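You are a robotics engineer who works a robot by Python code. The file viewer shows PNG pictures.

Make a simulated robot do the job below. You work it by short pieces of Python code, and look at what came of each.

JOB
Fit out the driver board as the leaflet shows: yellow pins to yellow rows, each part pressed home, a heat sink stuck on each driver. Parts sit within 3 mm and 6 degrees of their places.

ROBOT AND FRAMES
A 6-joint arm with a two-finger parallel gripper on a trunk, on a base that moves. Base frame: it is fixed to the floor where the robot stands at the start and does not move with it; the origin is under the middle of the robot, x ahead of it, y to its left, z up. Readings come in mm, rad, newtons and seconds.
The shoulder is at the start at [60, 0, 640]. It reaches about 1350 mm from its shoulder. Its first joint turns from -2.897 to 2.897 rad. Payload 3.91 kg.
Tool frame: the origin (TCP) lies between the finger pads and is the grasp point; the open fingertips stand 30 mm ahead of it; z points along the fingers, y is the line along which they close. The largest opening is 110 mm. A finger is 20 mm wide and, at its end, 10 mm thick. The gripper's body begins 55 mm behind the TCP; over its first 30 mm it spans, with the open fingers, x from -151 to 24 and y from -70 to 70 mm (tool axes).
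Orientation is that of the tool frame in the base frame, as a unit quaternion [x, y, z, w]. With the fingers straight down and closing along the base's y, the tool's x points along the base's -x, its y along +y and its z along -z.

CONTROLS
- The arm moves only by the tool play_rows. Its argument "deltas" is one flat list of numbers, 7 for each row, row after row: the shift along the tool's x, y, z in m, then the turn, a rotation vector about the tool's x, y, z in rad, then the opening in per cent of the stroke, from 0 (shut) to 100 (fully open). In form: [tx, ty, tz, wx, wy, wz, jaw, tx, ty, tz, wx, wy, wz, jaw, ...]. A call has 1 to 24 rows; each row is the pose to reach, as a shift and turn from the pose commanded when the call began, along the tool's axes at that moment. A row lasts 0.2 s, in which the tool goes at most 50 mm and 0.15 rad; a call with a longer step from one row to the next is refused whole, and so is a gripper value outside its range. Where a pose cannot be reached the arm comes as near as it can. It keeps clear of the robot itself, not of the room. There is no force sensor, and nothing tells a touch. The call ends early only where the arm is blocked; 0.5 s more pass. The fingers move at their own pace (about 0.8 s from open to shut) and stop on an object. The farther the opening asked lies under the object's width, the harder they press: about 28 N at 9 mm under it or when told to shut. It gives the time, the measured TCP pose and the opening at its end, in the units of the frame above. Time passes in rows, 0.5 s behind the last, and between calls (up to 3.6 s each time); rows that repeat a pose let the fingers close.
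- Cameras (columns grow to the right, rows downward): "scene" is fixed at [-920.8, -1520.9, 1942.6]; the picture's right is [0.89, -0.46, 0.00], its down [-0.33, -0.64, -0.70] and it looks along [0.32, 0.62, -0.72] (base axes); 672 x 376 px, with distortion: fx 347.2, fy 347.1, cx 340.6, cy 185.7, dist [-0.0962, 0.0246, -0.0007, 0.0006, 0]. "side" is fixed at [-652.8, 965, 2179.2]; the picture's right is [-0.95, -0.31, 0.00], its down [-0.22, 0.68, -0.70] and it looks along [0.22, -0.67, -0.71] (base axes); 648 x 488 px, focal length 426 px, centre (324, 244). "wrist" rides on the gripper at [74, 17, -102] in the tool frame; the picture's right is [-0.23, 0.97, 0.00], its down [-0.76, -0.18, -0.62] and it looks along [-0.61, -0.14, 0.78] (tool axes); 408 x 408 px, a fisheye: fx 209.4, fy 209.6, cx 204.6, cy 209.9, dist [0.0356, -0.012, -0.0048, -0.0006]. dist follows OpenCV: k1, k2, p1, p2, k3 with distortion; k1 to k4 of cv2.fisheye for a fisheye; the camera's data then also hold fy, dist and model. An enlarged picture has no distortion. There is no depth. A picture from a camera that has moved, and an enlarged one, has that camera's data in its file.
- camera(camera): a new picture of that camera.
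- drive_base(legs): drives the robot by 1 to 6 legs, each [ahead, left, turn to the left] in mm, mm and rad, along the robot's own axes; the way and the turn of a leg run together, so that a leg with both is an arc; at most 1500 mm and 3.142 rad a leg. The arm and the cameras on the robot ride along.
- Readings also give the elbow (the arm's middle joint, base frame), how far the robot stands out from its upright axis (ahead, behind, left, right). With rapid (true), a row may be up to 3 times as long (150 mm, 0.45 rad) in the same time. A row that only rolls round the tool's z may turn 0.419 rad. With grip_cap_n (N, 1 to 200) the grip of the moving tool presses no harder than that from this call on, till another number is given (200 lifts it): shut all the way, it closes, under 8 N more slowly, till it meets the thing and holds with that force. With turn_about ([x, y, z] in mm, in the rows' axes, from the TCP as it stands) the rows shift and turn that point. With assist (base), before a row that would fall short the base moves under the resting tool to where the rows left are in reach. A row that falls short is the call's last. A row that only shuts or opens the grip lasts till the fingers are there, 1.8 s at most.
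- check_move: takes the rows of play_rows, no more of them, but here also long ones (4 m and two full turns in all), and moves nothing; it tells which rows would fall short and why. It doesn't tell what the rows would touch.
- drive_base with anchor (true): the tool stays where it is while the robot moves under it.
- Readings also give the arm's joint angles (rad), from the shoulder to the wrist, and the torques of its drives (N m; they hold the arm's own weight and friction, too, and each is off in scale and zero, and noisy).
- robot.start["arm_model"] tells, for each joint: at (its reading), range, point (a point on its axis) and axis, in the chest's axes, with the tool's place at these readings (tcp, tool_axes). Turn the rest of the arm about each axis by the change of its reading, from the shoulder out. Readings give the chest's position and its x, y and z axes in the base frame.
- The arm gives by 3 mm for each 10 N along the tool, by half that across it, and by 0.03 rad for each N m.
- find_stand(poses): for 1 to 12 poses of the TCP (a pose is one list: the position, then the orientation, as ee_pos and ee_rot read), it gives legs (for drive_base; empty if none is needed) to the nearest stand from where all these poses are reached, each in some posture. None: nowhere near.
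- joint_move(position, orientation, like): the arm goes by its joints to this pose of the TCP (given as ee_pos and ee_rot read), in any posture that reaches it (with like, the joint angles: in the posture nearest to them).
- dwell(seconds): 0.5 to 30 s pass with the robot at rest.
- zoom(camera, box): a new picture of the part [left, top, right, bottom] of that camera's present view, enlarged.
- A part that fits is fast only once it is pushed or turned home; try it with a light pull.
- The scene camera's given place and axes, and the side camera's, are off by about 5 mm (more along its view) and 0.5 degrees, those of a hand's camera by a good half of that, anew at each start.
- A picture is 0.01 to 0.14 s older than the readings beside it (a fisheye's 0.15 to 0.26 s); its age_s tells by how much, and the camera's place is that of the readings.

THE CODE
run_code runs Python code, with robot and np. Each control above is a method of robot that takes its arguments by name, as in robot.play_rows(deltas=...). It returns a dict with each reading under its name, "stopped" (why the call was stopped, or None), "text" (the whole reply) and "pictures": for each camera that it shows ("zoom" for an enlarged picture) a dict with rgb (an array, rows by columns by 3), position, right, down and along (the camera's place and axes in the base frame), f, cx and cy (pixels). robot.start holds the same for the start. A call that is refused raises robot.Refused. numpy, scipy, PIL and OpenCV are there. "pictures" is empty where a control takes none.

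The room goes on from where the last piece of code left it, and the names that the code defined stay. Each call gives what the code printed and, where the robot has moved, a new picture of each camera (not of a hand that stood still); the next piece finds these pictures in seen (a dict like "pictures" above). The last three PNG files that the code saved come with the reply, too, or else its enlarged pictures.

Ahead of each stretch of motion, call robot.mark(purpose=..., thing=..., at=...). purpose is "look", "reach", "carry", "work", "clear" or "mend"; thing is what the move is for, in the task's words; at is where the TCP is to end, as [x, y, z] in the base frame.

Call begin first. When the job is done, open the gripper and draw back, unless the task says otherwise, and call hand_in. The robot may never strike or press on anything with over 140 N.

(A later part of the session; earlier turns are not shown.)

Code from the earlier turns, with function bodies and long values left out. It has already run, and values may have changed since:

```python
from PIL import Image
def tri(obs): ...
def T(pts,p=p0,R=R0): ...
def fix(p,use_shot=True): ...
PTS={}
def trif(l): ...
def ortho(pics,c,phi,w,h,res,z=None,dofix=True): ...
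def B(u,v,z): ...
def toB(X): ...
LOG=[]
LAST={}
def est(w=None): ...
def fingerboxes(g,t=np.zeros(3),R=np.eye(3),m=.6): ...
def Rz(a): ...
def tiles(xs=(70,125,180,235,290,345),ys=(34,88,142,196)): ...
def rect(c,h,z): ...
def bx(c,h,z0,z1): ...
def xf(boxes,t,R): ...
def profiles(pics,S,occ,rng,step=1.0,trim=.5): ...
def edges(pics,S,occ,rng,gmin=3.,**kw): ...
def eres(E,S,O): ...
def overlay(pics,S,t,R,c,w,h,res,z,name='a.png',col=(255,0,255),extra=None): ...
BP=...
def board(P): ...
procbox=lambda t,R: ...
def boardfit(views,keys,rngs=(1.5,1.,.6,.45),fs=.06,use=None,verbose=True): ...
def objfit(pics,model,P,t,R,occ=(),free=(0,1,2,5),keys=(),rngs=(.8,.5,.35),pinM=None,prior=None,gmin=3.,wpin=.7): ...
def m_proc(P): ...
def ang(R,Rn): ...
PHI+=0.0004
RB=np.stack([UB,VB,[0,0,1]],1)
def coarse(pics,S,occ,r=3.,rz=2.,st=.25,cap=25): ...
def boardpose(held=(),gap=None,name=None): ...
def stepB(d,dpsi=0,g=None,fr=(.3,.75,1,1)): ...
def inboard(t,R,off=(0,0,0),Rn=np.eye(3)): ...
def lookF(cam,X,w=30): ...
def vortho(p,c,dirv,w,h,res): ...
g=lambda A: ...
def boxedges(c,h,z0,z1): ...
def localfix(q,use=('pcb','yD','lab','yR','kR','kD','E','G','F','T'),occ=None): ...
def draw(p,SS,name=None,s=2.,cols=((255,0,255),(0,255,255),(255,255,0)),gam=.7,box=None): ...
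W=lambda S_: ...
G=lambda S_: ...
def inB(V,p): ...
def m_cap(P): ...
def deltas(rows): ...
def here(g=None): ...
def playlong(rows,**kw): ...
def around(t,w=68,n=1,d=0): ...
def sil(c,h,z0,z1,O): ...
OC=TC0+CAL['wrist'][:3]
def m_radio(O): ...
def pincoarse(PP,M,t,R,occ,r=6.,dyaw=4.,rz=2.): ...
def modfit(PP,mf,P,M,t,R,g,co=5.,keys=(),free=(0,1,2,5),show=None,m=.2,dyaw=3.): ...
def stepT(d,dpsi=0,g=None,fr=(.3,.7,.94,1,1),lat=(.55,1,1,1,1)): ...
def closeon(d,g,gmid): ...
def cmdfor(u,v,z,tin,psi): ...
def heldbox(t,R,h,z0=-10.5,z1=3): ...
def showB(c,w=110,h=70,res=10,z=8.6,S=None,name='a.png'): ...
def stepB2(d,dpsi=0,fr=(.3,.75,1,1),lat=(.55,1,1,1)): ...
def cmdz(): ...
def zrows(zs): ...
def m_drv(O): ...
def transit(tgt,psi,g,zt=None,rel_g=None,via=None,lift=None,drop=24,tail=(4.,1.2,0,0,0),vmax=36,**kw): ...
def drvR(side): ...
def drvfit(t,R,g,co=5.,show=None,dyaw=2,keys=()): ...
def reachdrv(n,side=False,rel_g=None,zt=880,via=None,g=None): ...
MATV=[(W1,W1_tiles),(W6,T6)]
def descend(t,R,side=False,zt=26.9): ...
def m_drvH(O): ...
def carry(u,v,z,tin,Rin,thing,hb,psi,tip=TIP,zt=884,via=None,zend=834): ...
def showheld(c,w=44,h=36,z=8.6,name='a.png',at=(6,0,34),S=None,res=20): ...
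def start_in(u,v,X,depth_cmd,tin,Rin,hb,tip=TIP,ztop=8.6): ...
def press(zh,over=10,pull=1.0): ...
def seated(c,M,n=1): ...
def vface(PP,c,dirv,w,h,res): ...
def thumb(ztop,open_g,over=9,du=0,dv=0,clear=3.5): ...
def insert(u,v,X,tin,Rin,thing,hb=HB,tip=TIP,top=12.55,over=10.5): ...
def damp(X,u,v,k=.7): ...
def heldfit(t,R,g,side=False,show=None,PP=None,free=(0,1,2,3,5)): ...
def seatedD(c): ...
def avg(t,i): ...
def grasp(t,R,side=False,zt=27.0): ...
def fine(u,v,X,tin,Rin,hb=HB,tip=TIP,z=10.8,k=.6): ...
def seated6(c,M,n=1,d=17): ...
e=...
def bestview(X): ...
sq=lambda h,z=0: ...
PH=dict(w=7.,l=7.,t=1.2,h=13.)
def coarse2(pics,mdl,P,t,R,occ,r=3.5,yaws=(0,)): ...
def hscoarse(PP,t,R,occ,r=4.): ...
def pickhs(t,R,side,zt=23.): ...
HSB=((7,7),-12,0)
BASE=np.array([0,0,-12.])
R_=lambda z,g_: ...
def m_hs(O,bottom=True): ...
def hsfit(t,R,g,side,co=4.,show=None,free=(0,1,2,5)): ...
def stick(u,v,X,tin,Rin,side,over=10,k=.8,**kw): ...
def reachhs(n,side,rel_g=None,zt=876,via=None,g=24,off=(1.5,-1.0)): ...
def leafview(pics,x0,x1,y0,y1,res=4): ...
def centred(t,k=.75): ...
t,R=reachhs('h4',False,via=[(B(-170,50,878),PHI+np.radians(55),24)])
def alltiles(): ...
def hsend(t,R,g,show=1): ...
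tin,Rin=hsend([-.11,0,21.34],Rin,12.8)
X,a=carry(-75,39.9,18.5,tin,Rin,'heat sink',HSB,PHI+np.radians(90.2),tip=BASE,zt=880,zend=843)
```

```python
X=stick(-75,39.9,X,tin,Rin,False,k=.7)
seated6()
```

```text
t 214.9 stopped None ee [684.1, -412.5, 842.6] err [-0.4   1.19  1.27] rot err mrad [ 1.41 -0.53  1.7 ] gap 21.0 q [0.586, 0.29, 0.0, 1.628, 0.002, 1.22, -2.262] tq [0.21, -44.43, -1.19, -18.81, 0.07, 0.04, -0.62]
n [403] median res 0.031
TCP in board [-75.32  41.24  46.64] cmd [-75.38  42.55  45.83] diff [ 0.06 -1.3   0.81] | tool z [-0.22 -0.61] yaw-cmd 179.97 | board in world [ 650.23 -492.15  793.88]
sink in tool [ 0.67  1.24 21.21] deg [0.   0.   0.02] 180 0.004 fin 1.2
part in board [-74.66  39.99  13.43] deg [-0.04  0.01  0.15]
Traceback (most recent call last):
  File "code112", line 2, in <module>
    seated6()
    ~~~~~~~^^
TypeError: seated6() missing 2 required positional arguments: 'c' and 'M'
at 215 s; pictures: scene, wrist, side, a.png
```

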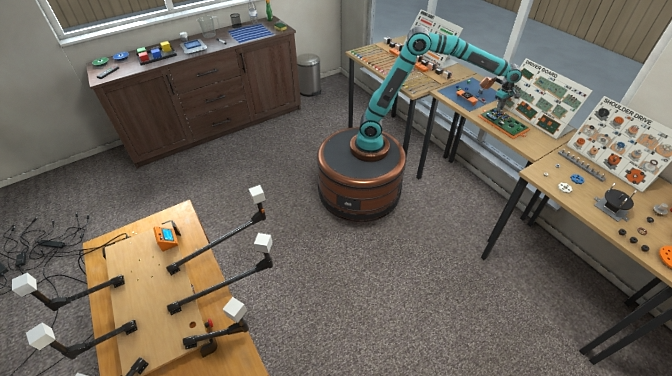

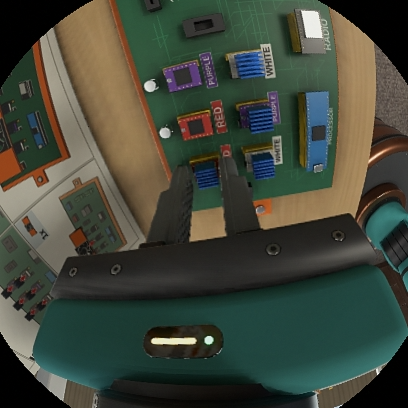

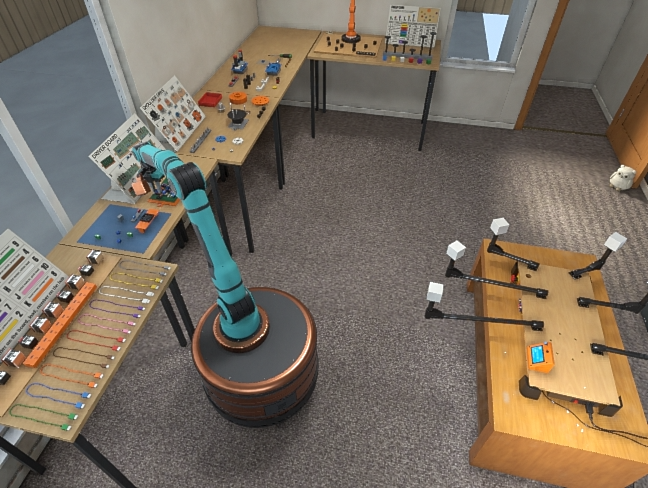

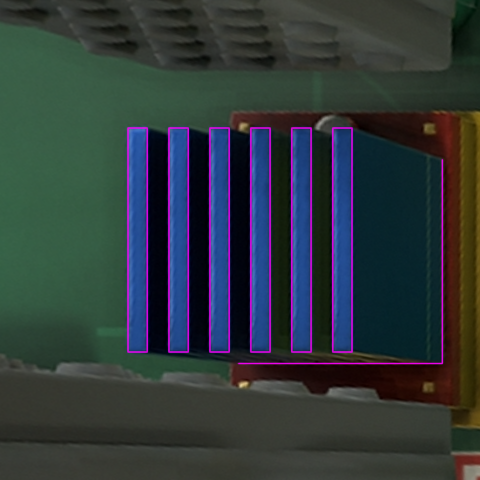

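```python
t,R=reachhs('h2',False)
MATV.append((LAST['w'],alltiles()))
```

```text
rows 17 max step 32.2 mm 0.005 rad leaflet {'body': 77, 'box': 88, 'cam': 113, 'wrist': 102}
t 218.5 stopped None ee [706.9, -112.4, 830.1] err [-1.73  1.89 -0.6 ] rot err mrad [-4.37  2.51 -2.1 ] gap 23.9 q [0.173, 0.15, 0.0, 1.838, -0.003, 1.154, -1.791] tq [0.98, -37.22, 0.09, -18.58, 0.04, -0.08, -0.56]
sink in tool [ 0.34  0.35 38.48] deg [ 0.    0.   -0.17] 180 0.003 fin 1.2
at 218 s; pictures: scene, wrist, side, a.png
```

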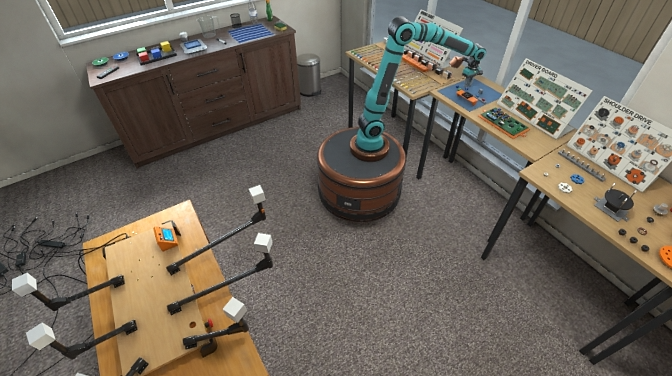

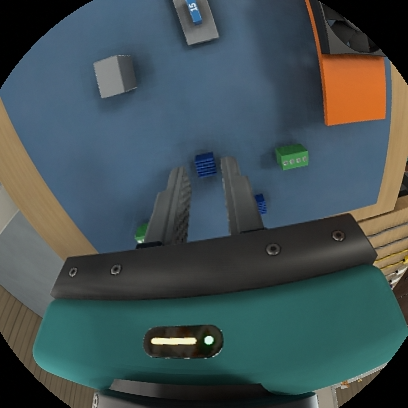

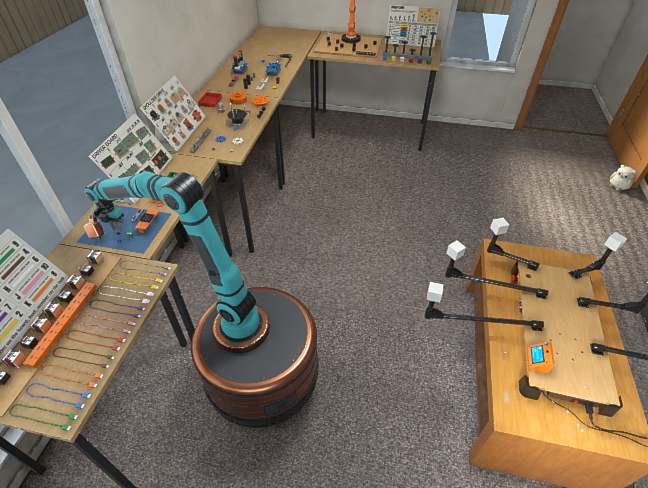

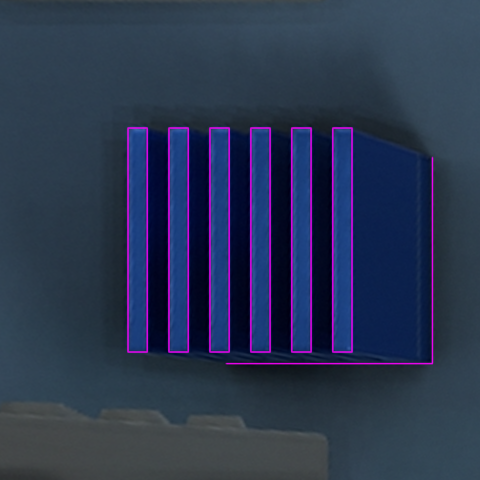

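```python
tin,Rin=pickhs(t,R,False); tin,Rin=hsend(tin,Rin,LAST['r']['finger_gap'])
```

```text
t 220.7 stopped None ee [705.6, -114.3, 816.8] err [-2.78  0.26  1.58] rot err mrad [-2.71  3.31 -2.1 ] gap 12.8 q [0.175, 0.161, 0.0, 1.854, -0.002, 1.129, -1.794] tq [2.73, -36.55, -0.1, -18.04, -0.31, 0.11, -0.49]
sink in tool [-1.97  1.68 22.56] deg [0.   0.   0.97] 124 0.005 fin 1.18
sink in tool [-1.94  0.08 22.57] deg [0.   0.   1.01] 141 0.005 fin 1.18 [0.07 0.12 0.   0.01]
at 221 s; pictures: scene, wrist, side, a.png
```

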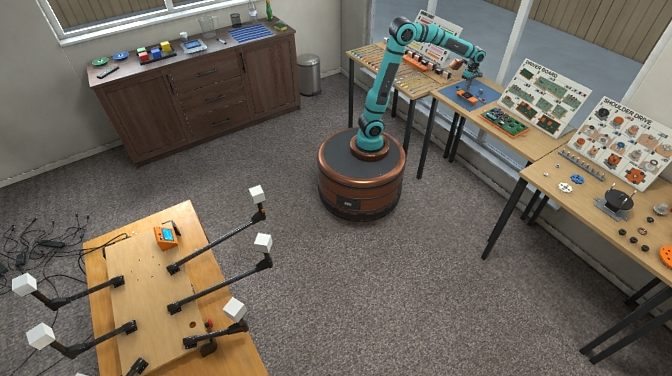

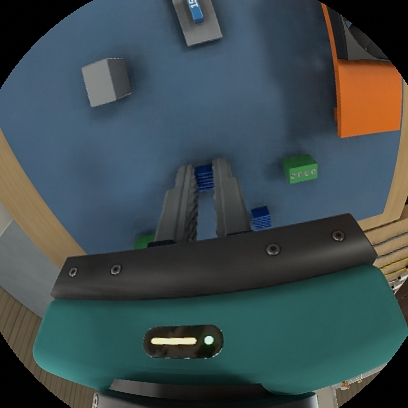

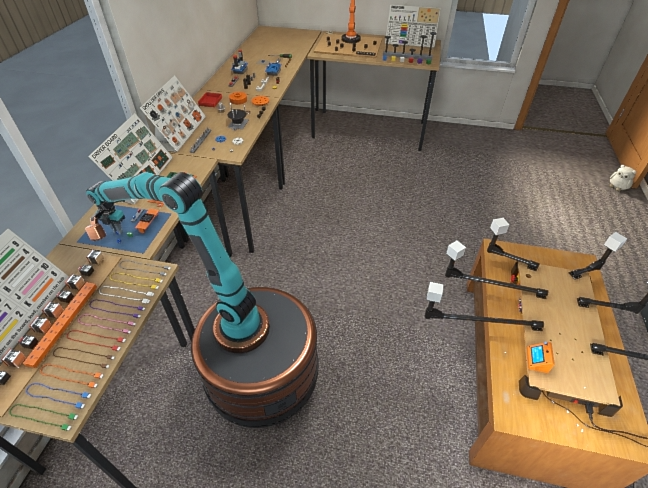

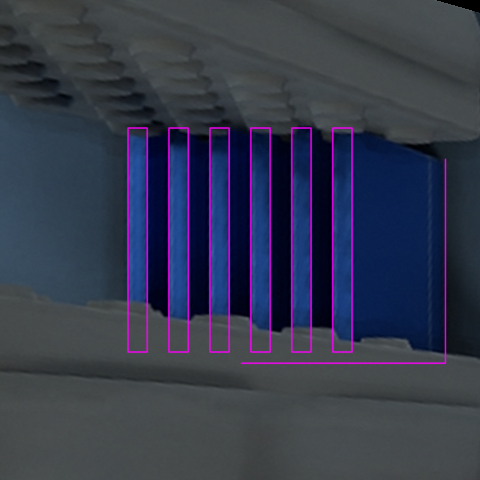

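```python
DIFF=np.array([0.4,-2.3,1.9])
X,a=carry(-41,39.7,18.5,tin,Rin,'heat sink',HSB,PHI+np.radians(91.0),tip=BASE,zt=880,zend=843)
t2,R2=hsend(tin,Rin,12.8); inboard(t2,R2,BASE)
```

```text
rows 20 max step 30.7 mm 0.006 rad leaflet {'body': 74, 'box': 89, 'cam': 112, 'wrist': 105}
t 224.8 stopped None ee [686.3, -449.7, 847.3] err [-1.32 -0.22  0.63] rot err mrad [-0.27 -3.8   2.44] gap 12.8 q [0.625, 0.323, 0.0, 1.573, 0.002, 1.241, -2.316] tq [0.67, -46.73, -0.42, -18.73, -0.23, -0.03, -0.43]
n [409] median res 0.041
TCP in board [-38.45  39.2   51.54] cmd [-39.46  42.11  51.17] diff [ 1.   -2.92  0.37] | tool z [-0.61  1.62] yaw-cmd -179.90 | board in world [ 649.88 -492.56  795.78]
part in board [-40.42  39.13  16.97] deg [0.09 0.03 0.09]
sink in tool [-2.25  0.08 23.14] deg [0.   0.   1.01] 141 0.003 fin 1.19 [0.07 0.12 0.   0.01]
part in board [-40.72  39.13  16.4 ] deg [0.09 0.03 0.09]
at 225 s; pictures: scene, wrist, side, a.png
```

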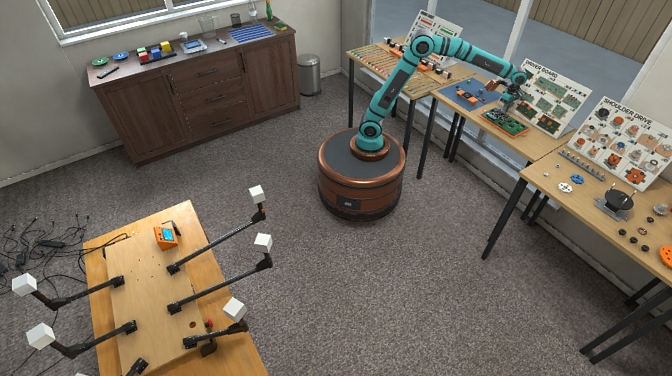

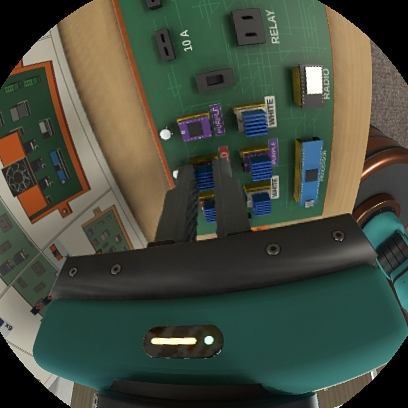

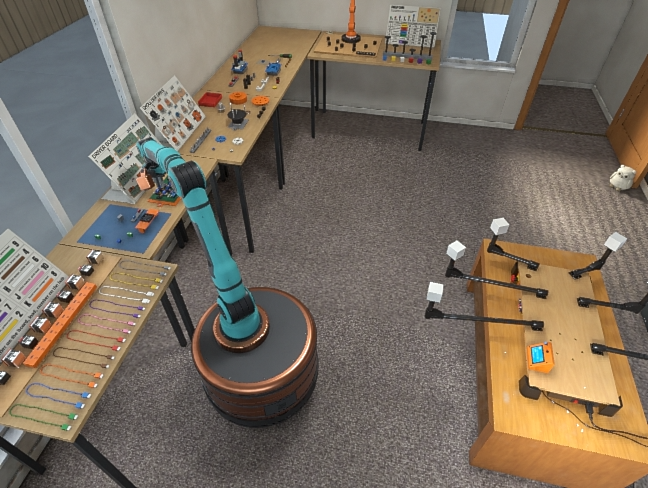

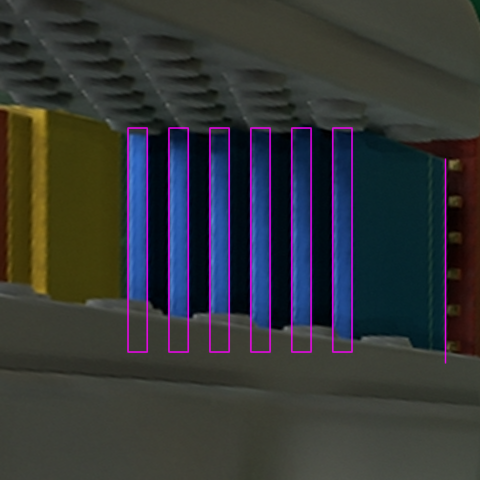

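```python
tin=(tin+t2)/2; X=np.array([-40.57,39.13,16.7])
X=stick(-41,39.7,X,tin,Rin,False,k=.6)
```

```text
t 228.6 stopped None ee [686.9, -448.2, 844.4] err [-1.03  0.99  1.6 ] rot err mrad [ 0.4  -7.4   4.73] gap 20.7 q [0.623, 0.325, 0.0, 1.576, 0.005, 1.236, -2.316] tq [1.3, -47.34, -1.73, -18.03, 0.04, 0.06, -0.58]
n [411] median res 0.043
TCP in board [-39.45  40.29  49.19] cmd [-39.72  42.46  47.3 ] diff [ 0.26 -2.16  1.88] | tool z [-1.    4.33] yaw-cmd -179.88 | board in world [ 651.71 -491.64  795.78]
sink in tool [-2.78  1.16 23.78] deg [0.   0.   0.51] 180 0.004 fin 1.19
part in board [-42.25  39.23  13.41] deg [0.25 0.06 0.61]
at 229 s; pictures: scene, wrist, side, a.png
```

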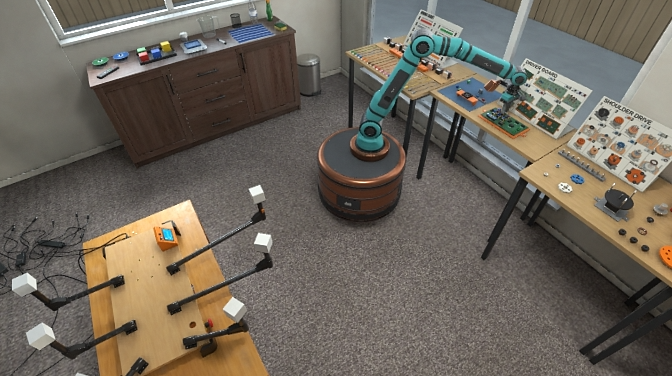

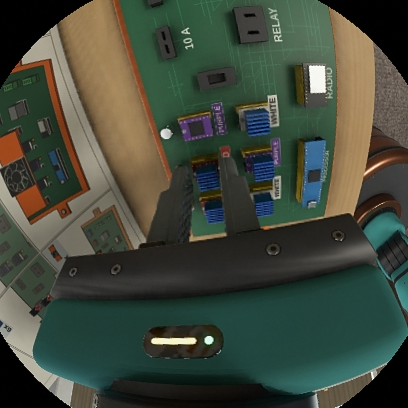

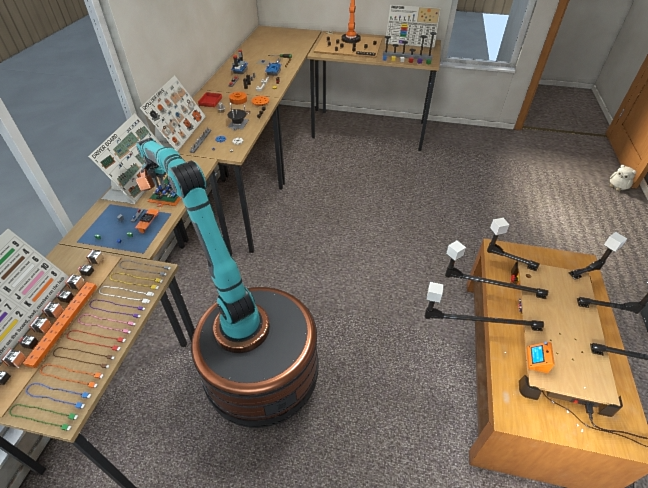

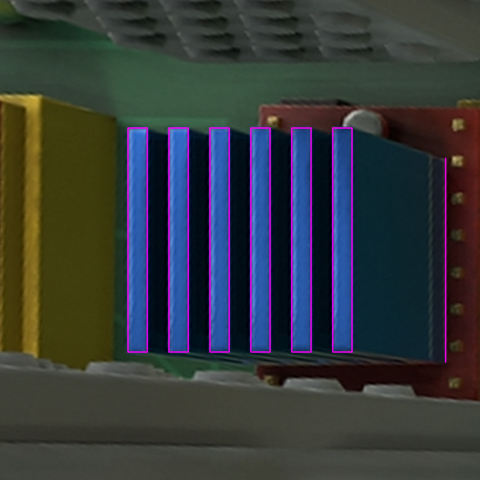

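```python
t,R=reachhs('h1',False)
MATV.append((LAST['w'],alltiles()))
```

```text
rows 20 max step 31.0 mm 0.001 rad leaflet {'body': 86, 'box': 95, 'cam': 144, 'wrist': 124}
t 232.8 stopped None ee [667.4, -67.5, 832.4] err [-2.69  0.99  1.7 ] rot err mrad [-3.82 -1.87  1.22] gap 23.5 q [0.112, 0.077, 0.0, 1.925, -0.003, 1.138, -1.813] tq [1.33, -31.64, -0.31, -17.97, -0.06, -0.04, -0.7]
sink in tool [-2.27  0.07 39.85] deg [0.   0.   0.31] 180 0.003 fin 1.21
at 233 s; pictures: scene, wrist, side, a.png
```

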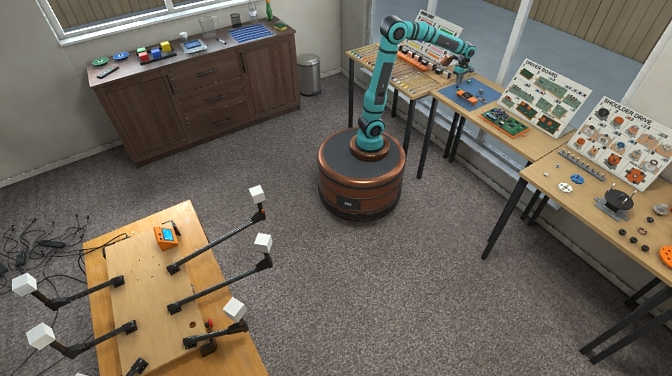

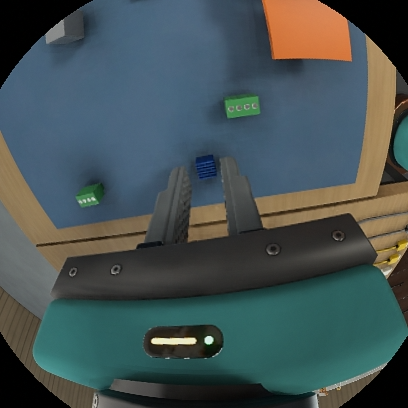

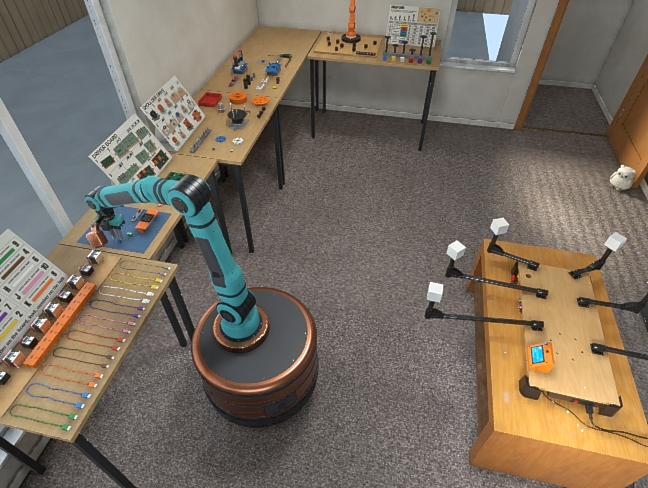

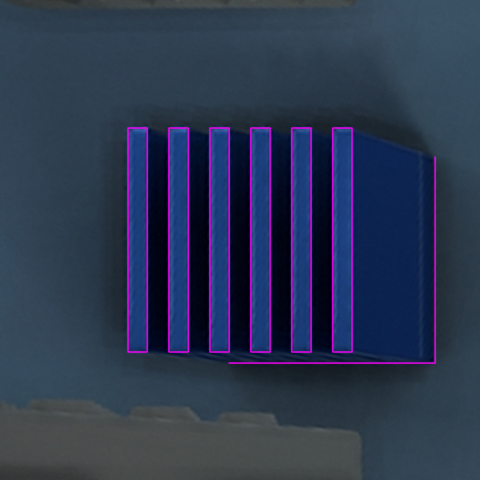

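```python
Xb=T(np.array([-120,0,-70.]),*est())
a_=lookF('side',Xb,110); b_=lookF('scene',Xb,110)
Image.fromarray(a_['rgb']).save('a.png'); Image.fromarray(b_['rgb']).save('b.png'); print(Xb,toB(Xb))
```

```text
[652.77  50.8  901.49] [-540.73   56.8   901.49]
at 233 s; pictures: a.png, b.png
```

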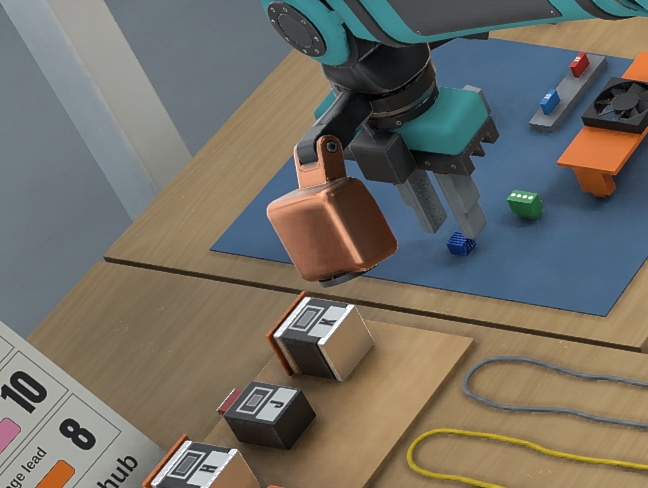

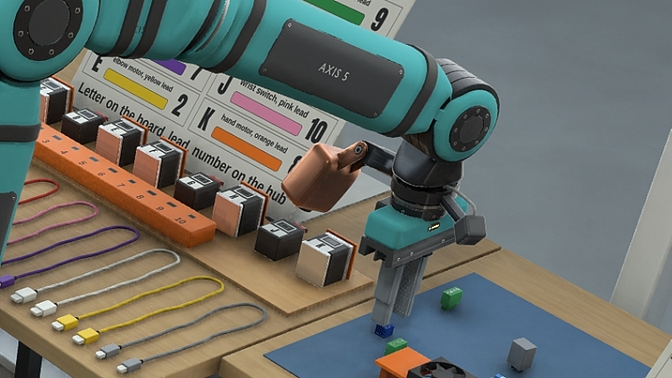

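```python
Xk,e=trif([(a_,312,322),(b_,327,245)]); print(Xk,toB(Xk),e)
if Xk[2]<850:
    tin,Rin=pickhs(t,R,False); tin,Rin=hsend(tin,Rin,LAST['r']['finger_gap'])
```

```text
Traceback (most recent call last):
  File "code119", line 1, in <module>
    Xk,e=trif([(a_,312,322),(b_,327,245)]); print(Xk,toB(Xk),e)
         ~~~~^^^^^^^^^^^^^^^^^^^^^^^^^^^^^
  File "code9", line 2, in trif
    def trif(l): return tri([o(fix(q[0]),*q[1:]) for q in l])
                             ~^^^^^^^^^^^^^^^^^^
TypeError: o() missing 1 required positional argument: 's'
at 233 s; pictures: none, as the robot has not moved
```

```python
Xk,e=tri([(fix(a_),312,322),(fix(b_),327,245)]); print(Xk,toB(Xk),e)
if Xk[2]<850:
    tin,Rin=pickhs(t,R,False); tin,Rin=hsend(tin,Rin,LAST['r']['finger_gap'])
```

```text
[684.83  67.   824.78] [-553.69   90.3   824.78] [0.7, 0.7]
t 235.1 stopped None ee [667.4, -65.1, 816.4] err [-2.41  1.71  2.55] rot err mrad [ 3.9  -1.53  2.48] gap 12.9 q [0.11, 0.087, 0.0, 1.946, 0.005, 1.107, -1.817] tq [1.53, -31.94, -0.96, -17.72, -0.17, -0.03, -0.62]
sink in tool [-0.16  1.81 20.41] deg [0. 0. 0.] 124 0.004 fin 1.2
sink in tool [-0.16  0.08 20.42] deg [0.   0.   0.01] 145 0.005 fin 1.2 [0.07 0.11 0.   0.01]
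at 235 s; pictures: scene, wrist, side, a.png
```

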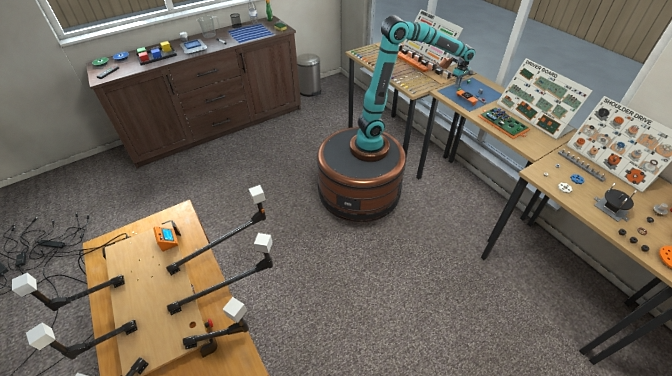

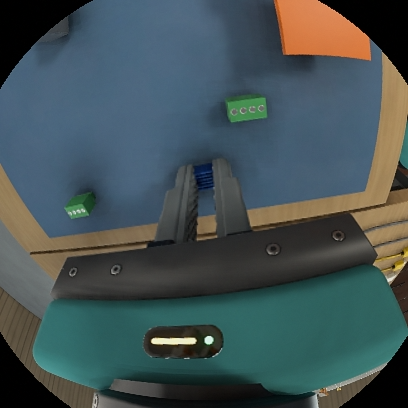

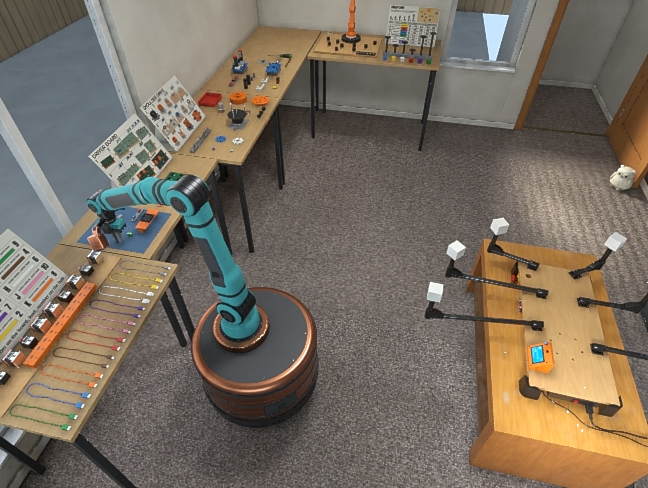

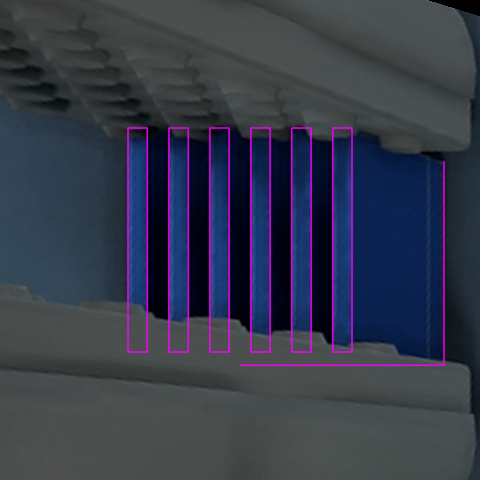

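```python
MATV.append((LAST['w'],alltiles()))
DIFF=np.array([0.5,-2.5,1.5])
X,a=carry(-7,39.7,18.5,tin,Rin,'heat sink',HSB,PHI+np.radians(90.0),tip=BASE,zt=880,zend=843)
t2,R2=hsend(tin,Rin,12.8); X2,_=inboard(t2,R2,BASE)
```

```text
rows 22 max step 32.1 mm 0.003 rad leaflet {'body': 85, 'box': 92, 'cam': 147, 'wrist': 123}
t 239.6 stopped None ee [688.8, -480.7, 846.2] err [-2.15  0.72  1.28] rot err mrad [-1.38 -1.6   1.08] gap 12.9 q [0.653, 0.36, 0.0, 1.522, 0.0, 1.257, -2.325] tq [1.45, -49.67, -1.56, -19.06, -0.08, 0.05, -0.49]
n [483] median res 0.052
TCP in board [-7.18 39.85 50.34] cmd [-7.34 42.28 49.42] diff [ 0.16 -2.43  0.92] | tool z [-1.19  0.7 ] yaw-cmd -179.93 | board in world [ 650.03 -492.63  795.21]
part in board [-7.38 39.8  17.92] deg [0.04 0.07 0.06]
sink in tool [-0.42  0.08 20.95] deg [0. 0. 0.] 144 0.004 fin 1.19 [0.07 0.12 0.   0.01]
part in board [-7.64 39.8  17.39] deg [0.04 0.07 0.07]
at 240 s; pictures: scene, wrist, side, a.png
```

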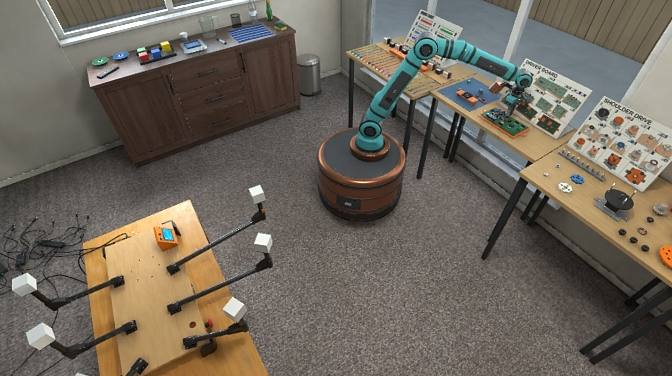

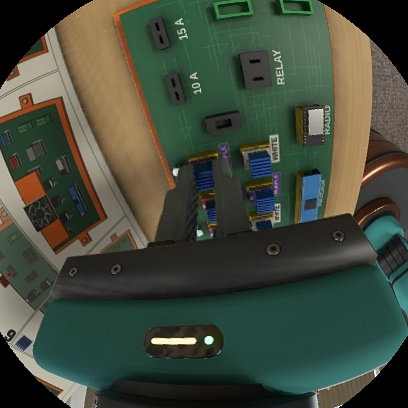

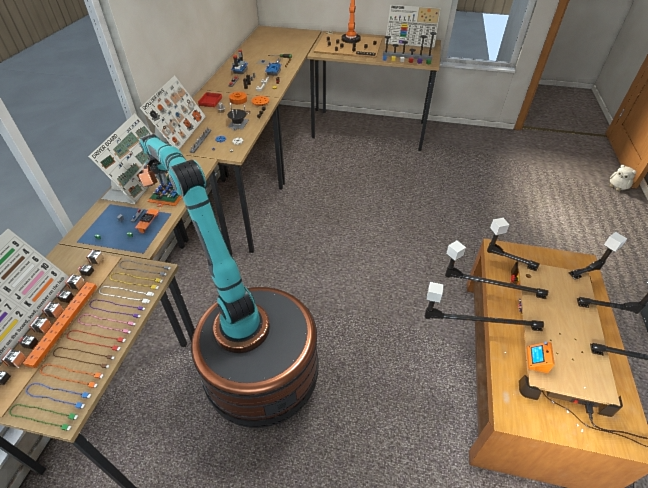

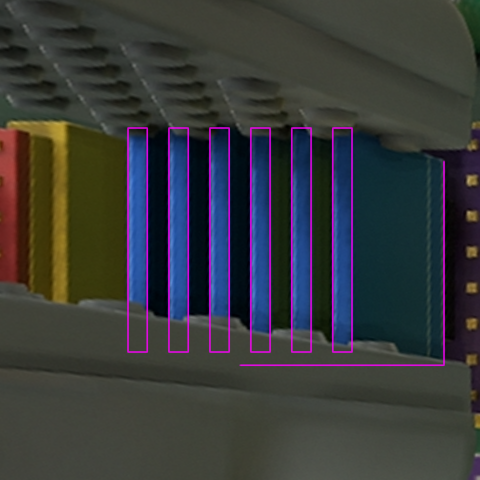

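```python
tin=(tin+t2)/2; X=(X+X2)/2
X=stick(-7,39.7,X,tin,Rin,False,k=.7)
```

```text
t 243.3 stopped None ee [688.1, -481.1, 842.7] err [-2.82  0.69  2.06] rot err mrad [-3.98 -3.93  2.78] gap 20.7 q [0.653, 0.361, 0.0, 1.529, -0.002, 1.246, -2.325] tq [0.46, -50.3, -0.35, -18.77, -0.02, 0.06, -0.48]
n [458] median res 0.049
TCP in board [-7.46 39.65 45.67] cmd [-6.98 42.21 45.14] diff [-0.48 -2.56  0.54] | tool z [2.38 0.92] yaw-cmd -179.94 | board in world [ 651.16 -492.96  795.73]
sink in tool [ 0.2  -0.13 20.08] deg [0.   0.   0.06] 180 0.004 fin 1.19
part in board [-7.19 39.82 13.59] deg [ 0.05 -0.14  0.01]
at 243 s; pictures: scene, wrist, side, a.png
```

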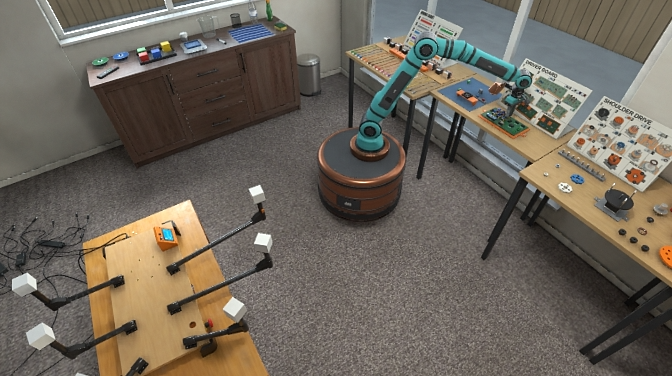

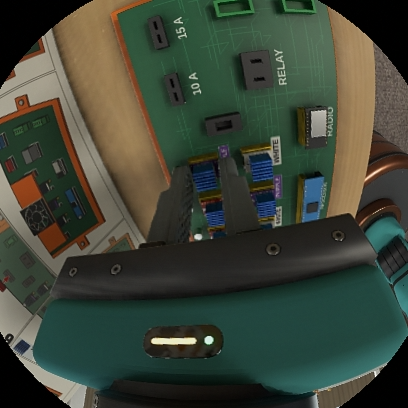

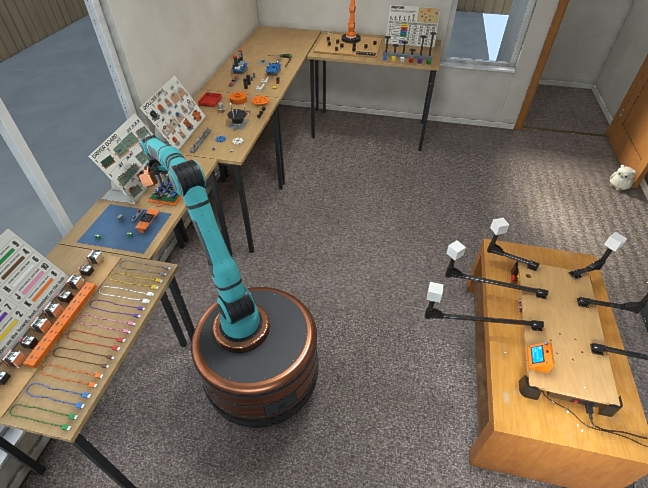

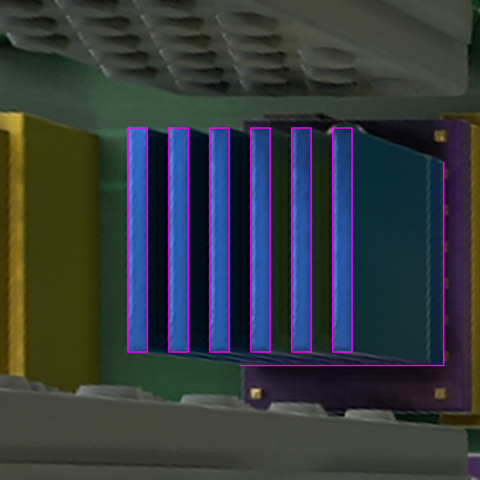

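```python
showB((75,15),90,90,11,8.4,name='a.png')
L=[lookF('scene',(PTS['L_bl']+PTS['L_br']+PTS['L_tl']*2+ (PTS['L_br']-PTS['L_bl']))/4,100)]
Image.fromarray(L[0]['rgb']).resize((1344,752),Image.LANCZOS).save('b.png')
vs=bestview(B(-240,71,800)); print(len(vs))
ims=[ortho(v,B(-241,71,800.9),PHI,100,36,10,dofix=False) for v in vs[:4]]
Image.fromarray(np.vstack(ims)).save('c.png'); print(BP)
```

```text
6
{'hs': 8.591138868072482, 'du': -41, 'dp': 34, 'dv': 0, 'dq': 40, 'a': 2.1645562363505575, 'b': 11.11801475818458, 'sa': 0.9178045864295857, 'sb': 9.558767866970891, 'lv': -16.472205773589124, 'lw': 12.169640234240694, 'lh': 3.680282378577009, 'pu': -60, 'pv': -45, 'pl': 28.869353757330995, 'ru': 12, 'rv': -45, 'rl': 13.66831288281295, 'fu': 54, 'fu2': 94, 'fv': 46, 'fh': 8.242582102248438, 'fa': 10.95906870376217, 'fb': 3.8217119458979494, 'eu': 56, 'ev': -8, 'eh': 8.602855974666753, 'ea': 12.40349637323099, 'eb': 8.93975959556242, 'gu': -105, 'gu2': 23, 'gv': 20, 'gh': 8.485366798257802, 'ga': 5.967274740975325, 'gb': 11.750983199118599, 'gc': 2.8542253598963727, 'gd': 5.327943859957738, 'tu': 100, 'tv': -2, 'tv2': -44, 'th': 8.299497410993359, 'ta': 5.908142701389287, 'tb': 11.496505963788065, 'tc': 3.864550119749087, 'td': 9.334017269441041}
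at 243 s; pictures: a.png, b.png, c.png
```

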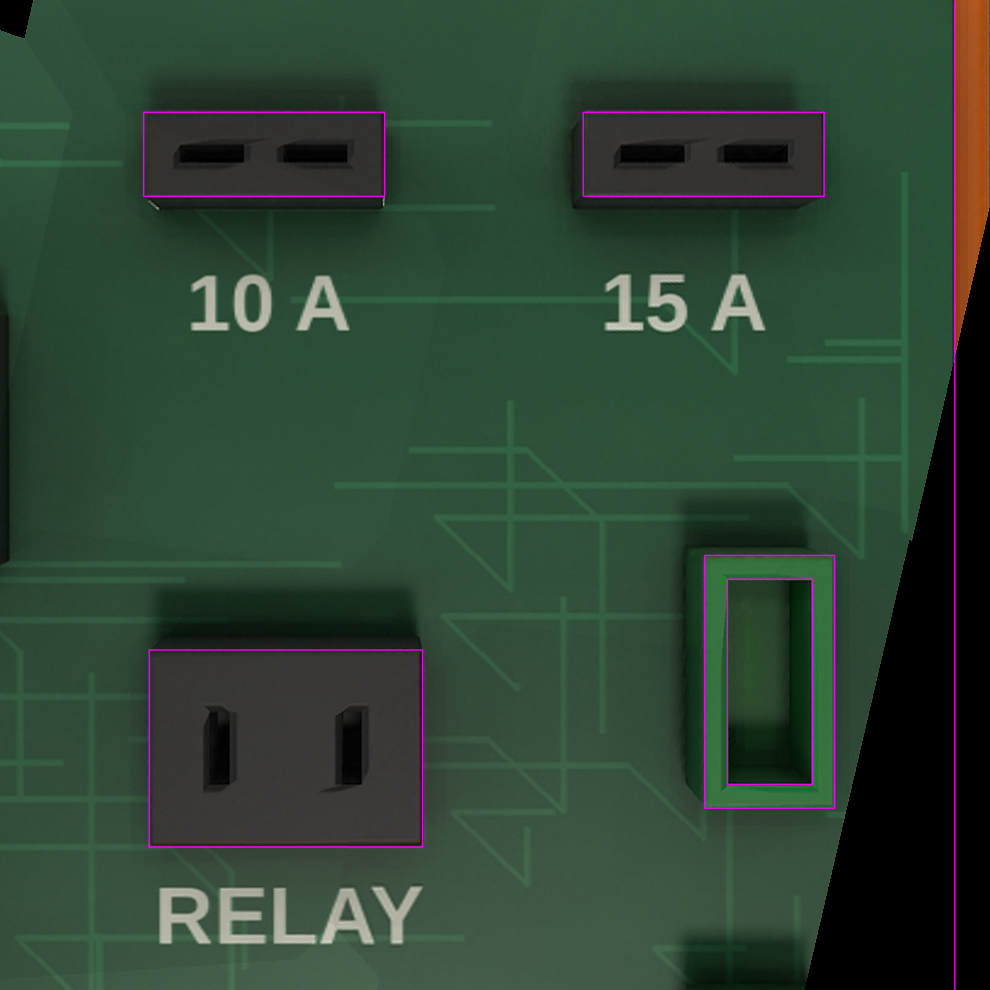

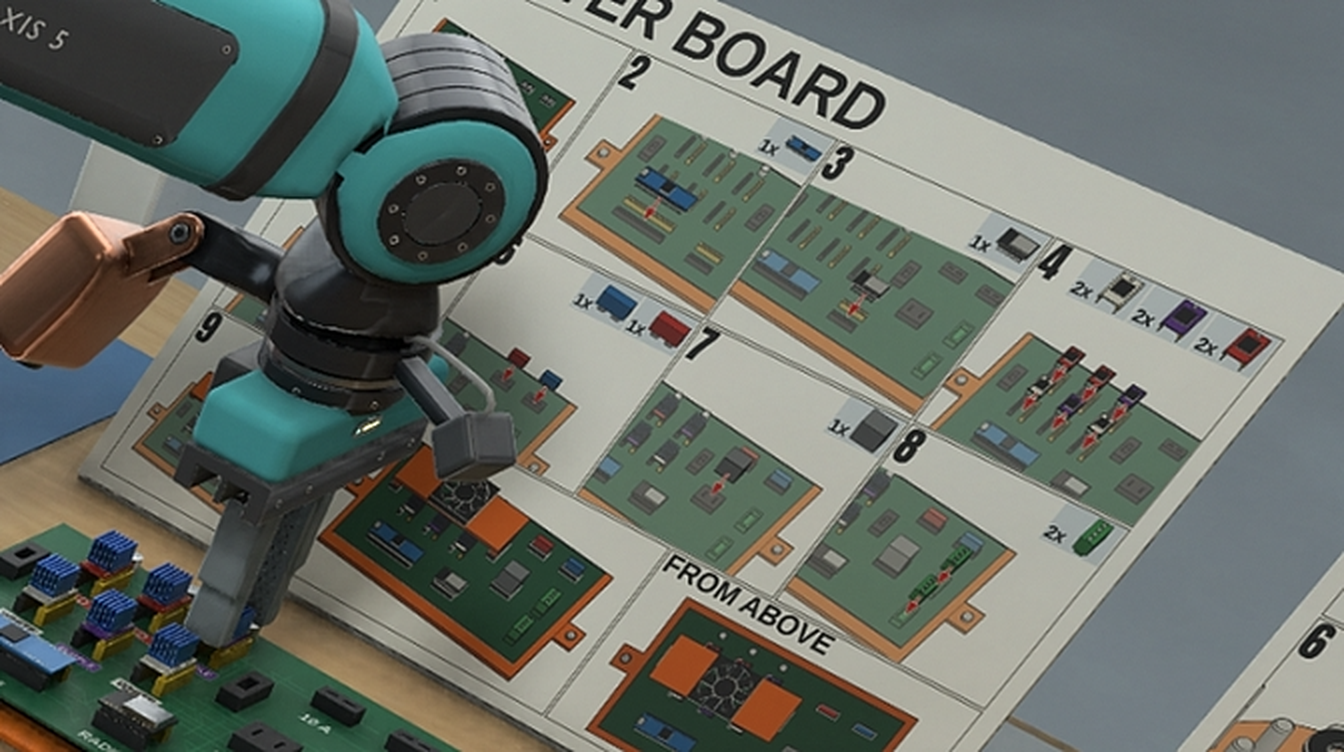

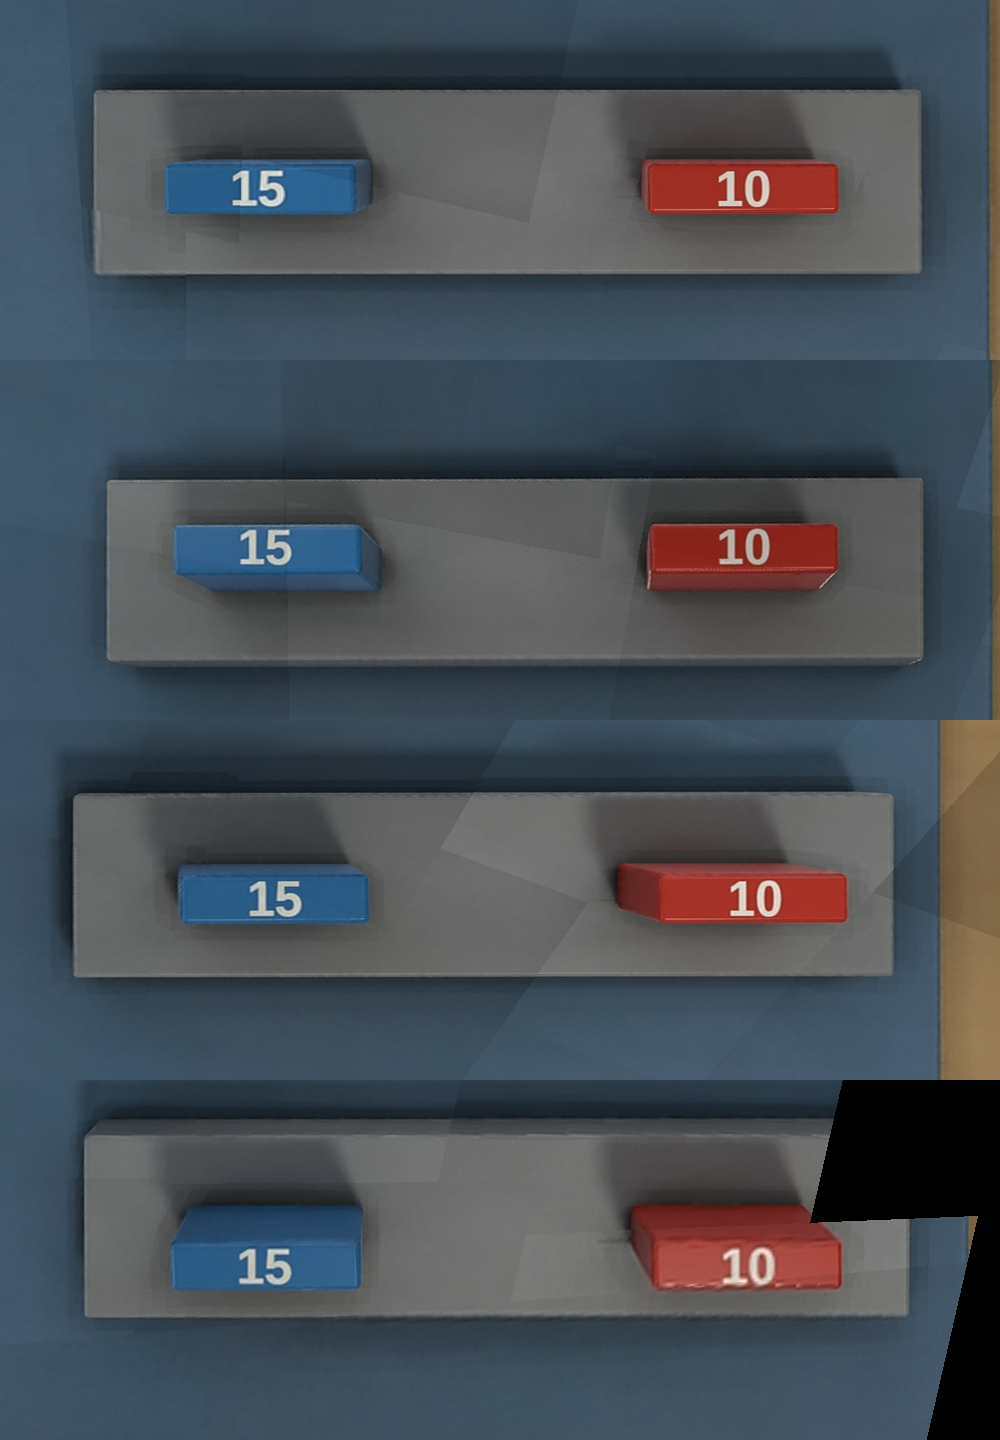

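```python
def visedges(c,h,z0,z1,O,inner=True):
    """edges of a box that are seen from O; without inner: the outline only"""
    lo=np.array([c[0]-h[0],c[1]-h[1],z0]); hi=np.array([c[0]+h[0],c[1]+h[1],z1]); vis=lambda a,s: O[a]>hi[a] if s else O[a]<lo[a]
    out=[]
    for a in range(3):
        b,d=[k for k in range(3) if k!=a]
        for sb in(0,1):
            for sd in(0,1):
                n=int(vis(b,sb))+int(vis(d,sd))
                if n==1 or (n==2 and inner):
                    p=lo.copy(); p[b]=(lo,hi)[sb][b]; p[d]=(lo,hi)[sd][d]; q=p.copy(); q[a]=hi[a]; out.append((p,q))
    return out
def m_box(O,P0,inner=False):
    c0=visedges((0,0),(P0['a'],P0['b']),-P0['h'],0,O,inner); U=np.array(c0)/[P0['a'],P0['b'],P0['h']]
    def f(P): return U*[P['a'],P['b'],P['h']],[bx((0,0),(P['a']-.3,P['b']-.3),-P['h']+.3,-.3)]
    return f
def matfit(X,yaw,P0,keys,nv=6,w=40,inner=False,res=10,co=3.):
    out=[];ims=[]
    for pics in bestview(X)[:nv]:
        R=Rz(PHI+np.radians(yaw)-np.pi/2); t=np.array(X,float); O=R.T@(np.array(pics[0]['position'])-t); md=m_box(O,P0,inner)
        t,R=coarse2(pics,md,P0,t,R,[],r=co)
        t,R,i=objfit(pics,md,P0,t,R,[],free=(0,1,5),keys=keys,rngs=(1.,.6,.4))
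        print(np.round(toB(t),2),'yaw %.2f'%np.degrees(np.arctan2(R[1,0],R[0,0])+np.pi/2-PHI),{k:round(v,2) for k,v in i['P'].items()},i['n'],round(i['med'],3),'cam',np.round(O))
        ims.append(overlay(pics,md(i['P'])[0],t,R,(0,0),w,w,res,0,None)); out.append((t,R,i['P']))
    while len(ims)%3: ims.append(ims[0]*0)
    return out,np.vstack([np.hstack(ims[k:k+3]) for k in range(0,len(ims),3)])
print(Rz(PHI-np.pi/2),RB)
oR,im=matfit(B(-216.5,71,801.6),0,dict(a=9.5,b=2.5,h=12.),['a','b','h']); Image.fromarray(im).save('a.png')
oB,im=matfit(B(-264.5,71,801.6),0,dict(a=9.5,b=2.5,h=12.),['a','b','h']); Image.fromarray(im).save('b.png')
```

```text
[[ 0.1  1.   0. ]
 [-1.   0.1 -0. ]
 [-0.   0.   1. ]] [[ 0.1  1.   0. ]
 [-1.   0.1  0. ]
 [ 0.   0.   1. ]]
[-216.66   70.21  801.6 ] yaw -0.12 {'a': np.float64(9.32), 'b': np.float64(2.29), 'h': np.float64(15.51)} 64 0.023 cam [-18.   7. 132.]
[-216.62   70.07  801.6 ] yaw 0.19 {'a': np.float64(9.3), 'b': np.float64(2.41), 'h': np.float64(12.18)} 64 0.015 cam [-14. -25. 131.]
[-216.45   70.86  801.6 ] yaw 0.06 {'a': np.float64(9.39), 'b': np.float64(2.29), 'h': np.float64(11.88)} 48 0.01 cam [-35.  45. 133.]
[-215.73   71.2   801.6 ] yaw 0.16 {'a': np.float64(9.05), 'b': np.float64(2.38), 'h': np.float64(13.2)} 64 0.011 cam [-59.  15. 132.]
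[-217.67   70.73  801.6 ] yaw 0.01 {'a': np.float64(9.09), 'b': np.float64(2.3), 'h': np.float64(12.2)} 64 0.015 cam [-121.  -51.  133.]
[-263.57   71.07  801.6 ] yaw 0.24 {'a': np.float64(9.28), 'b': np.float64(2.35), 'h': np.float64(13.84)} 64 0.011 cam [-11.  15. 132.]
[-264.99   70.08  801.6 ] yaw -0.05 {'a': np.float64(9.31), 'b': np.float64(2.42), 'h': np.float64(14.41)} 64 0.015 cam [ 30.   7. 132.]
[-263.74   71.11  801.6 ] yaw 0.13 {'a': np.float64(9.7), 'b': np.float64(2.36), 'h': np.float64(7.99)} 52 0.008 cam [-37.   4. 131.]
[-264.19   70.04  801.6 ] yaw 0.12 {'a': np.float64(9.18), 'b': np.float64(2.36), 'h': np.float64(12.25)} 64 0.012 cam [ 34. -25. 131.]
[-264.39   70.56  801.6 ] yaw 0.10 {'a': np.float64(9.37), 'b': np.float64(2.3), 'h': np.float64(12.61)} 64 0.022 cam [ 13.  45. 133.]
[-265.1    70.71  801.6 ] yaw 0.04 {'a': np.float64(9.11), 'b': np.float64(2.28), 'h': np.float64(12.4)} 64 0.022 cam [-73. -51. 133.]
at 243 s; pictures: a.png, b.png
```

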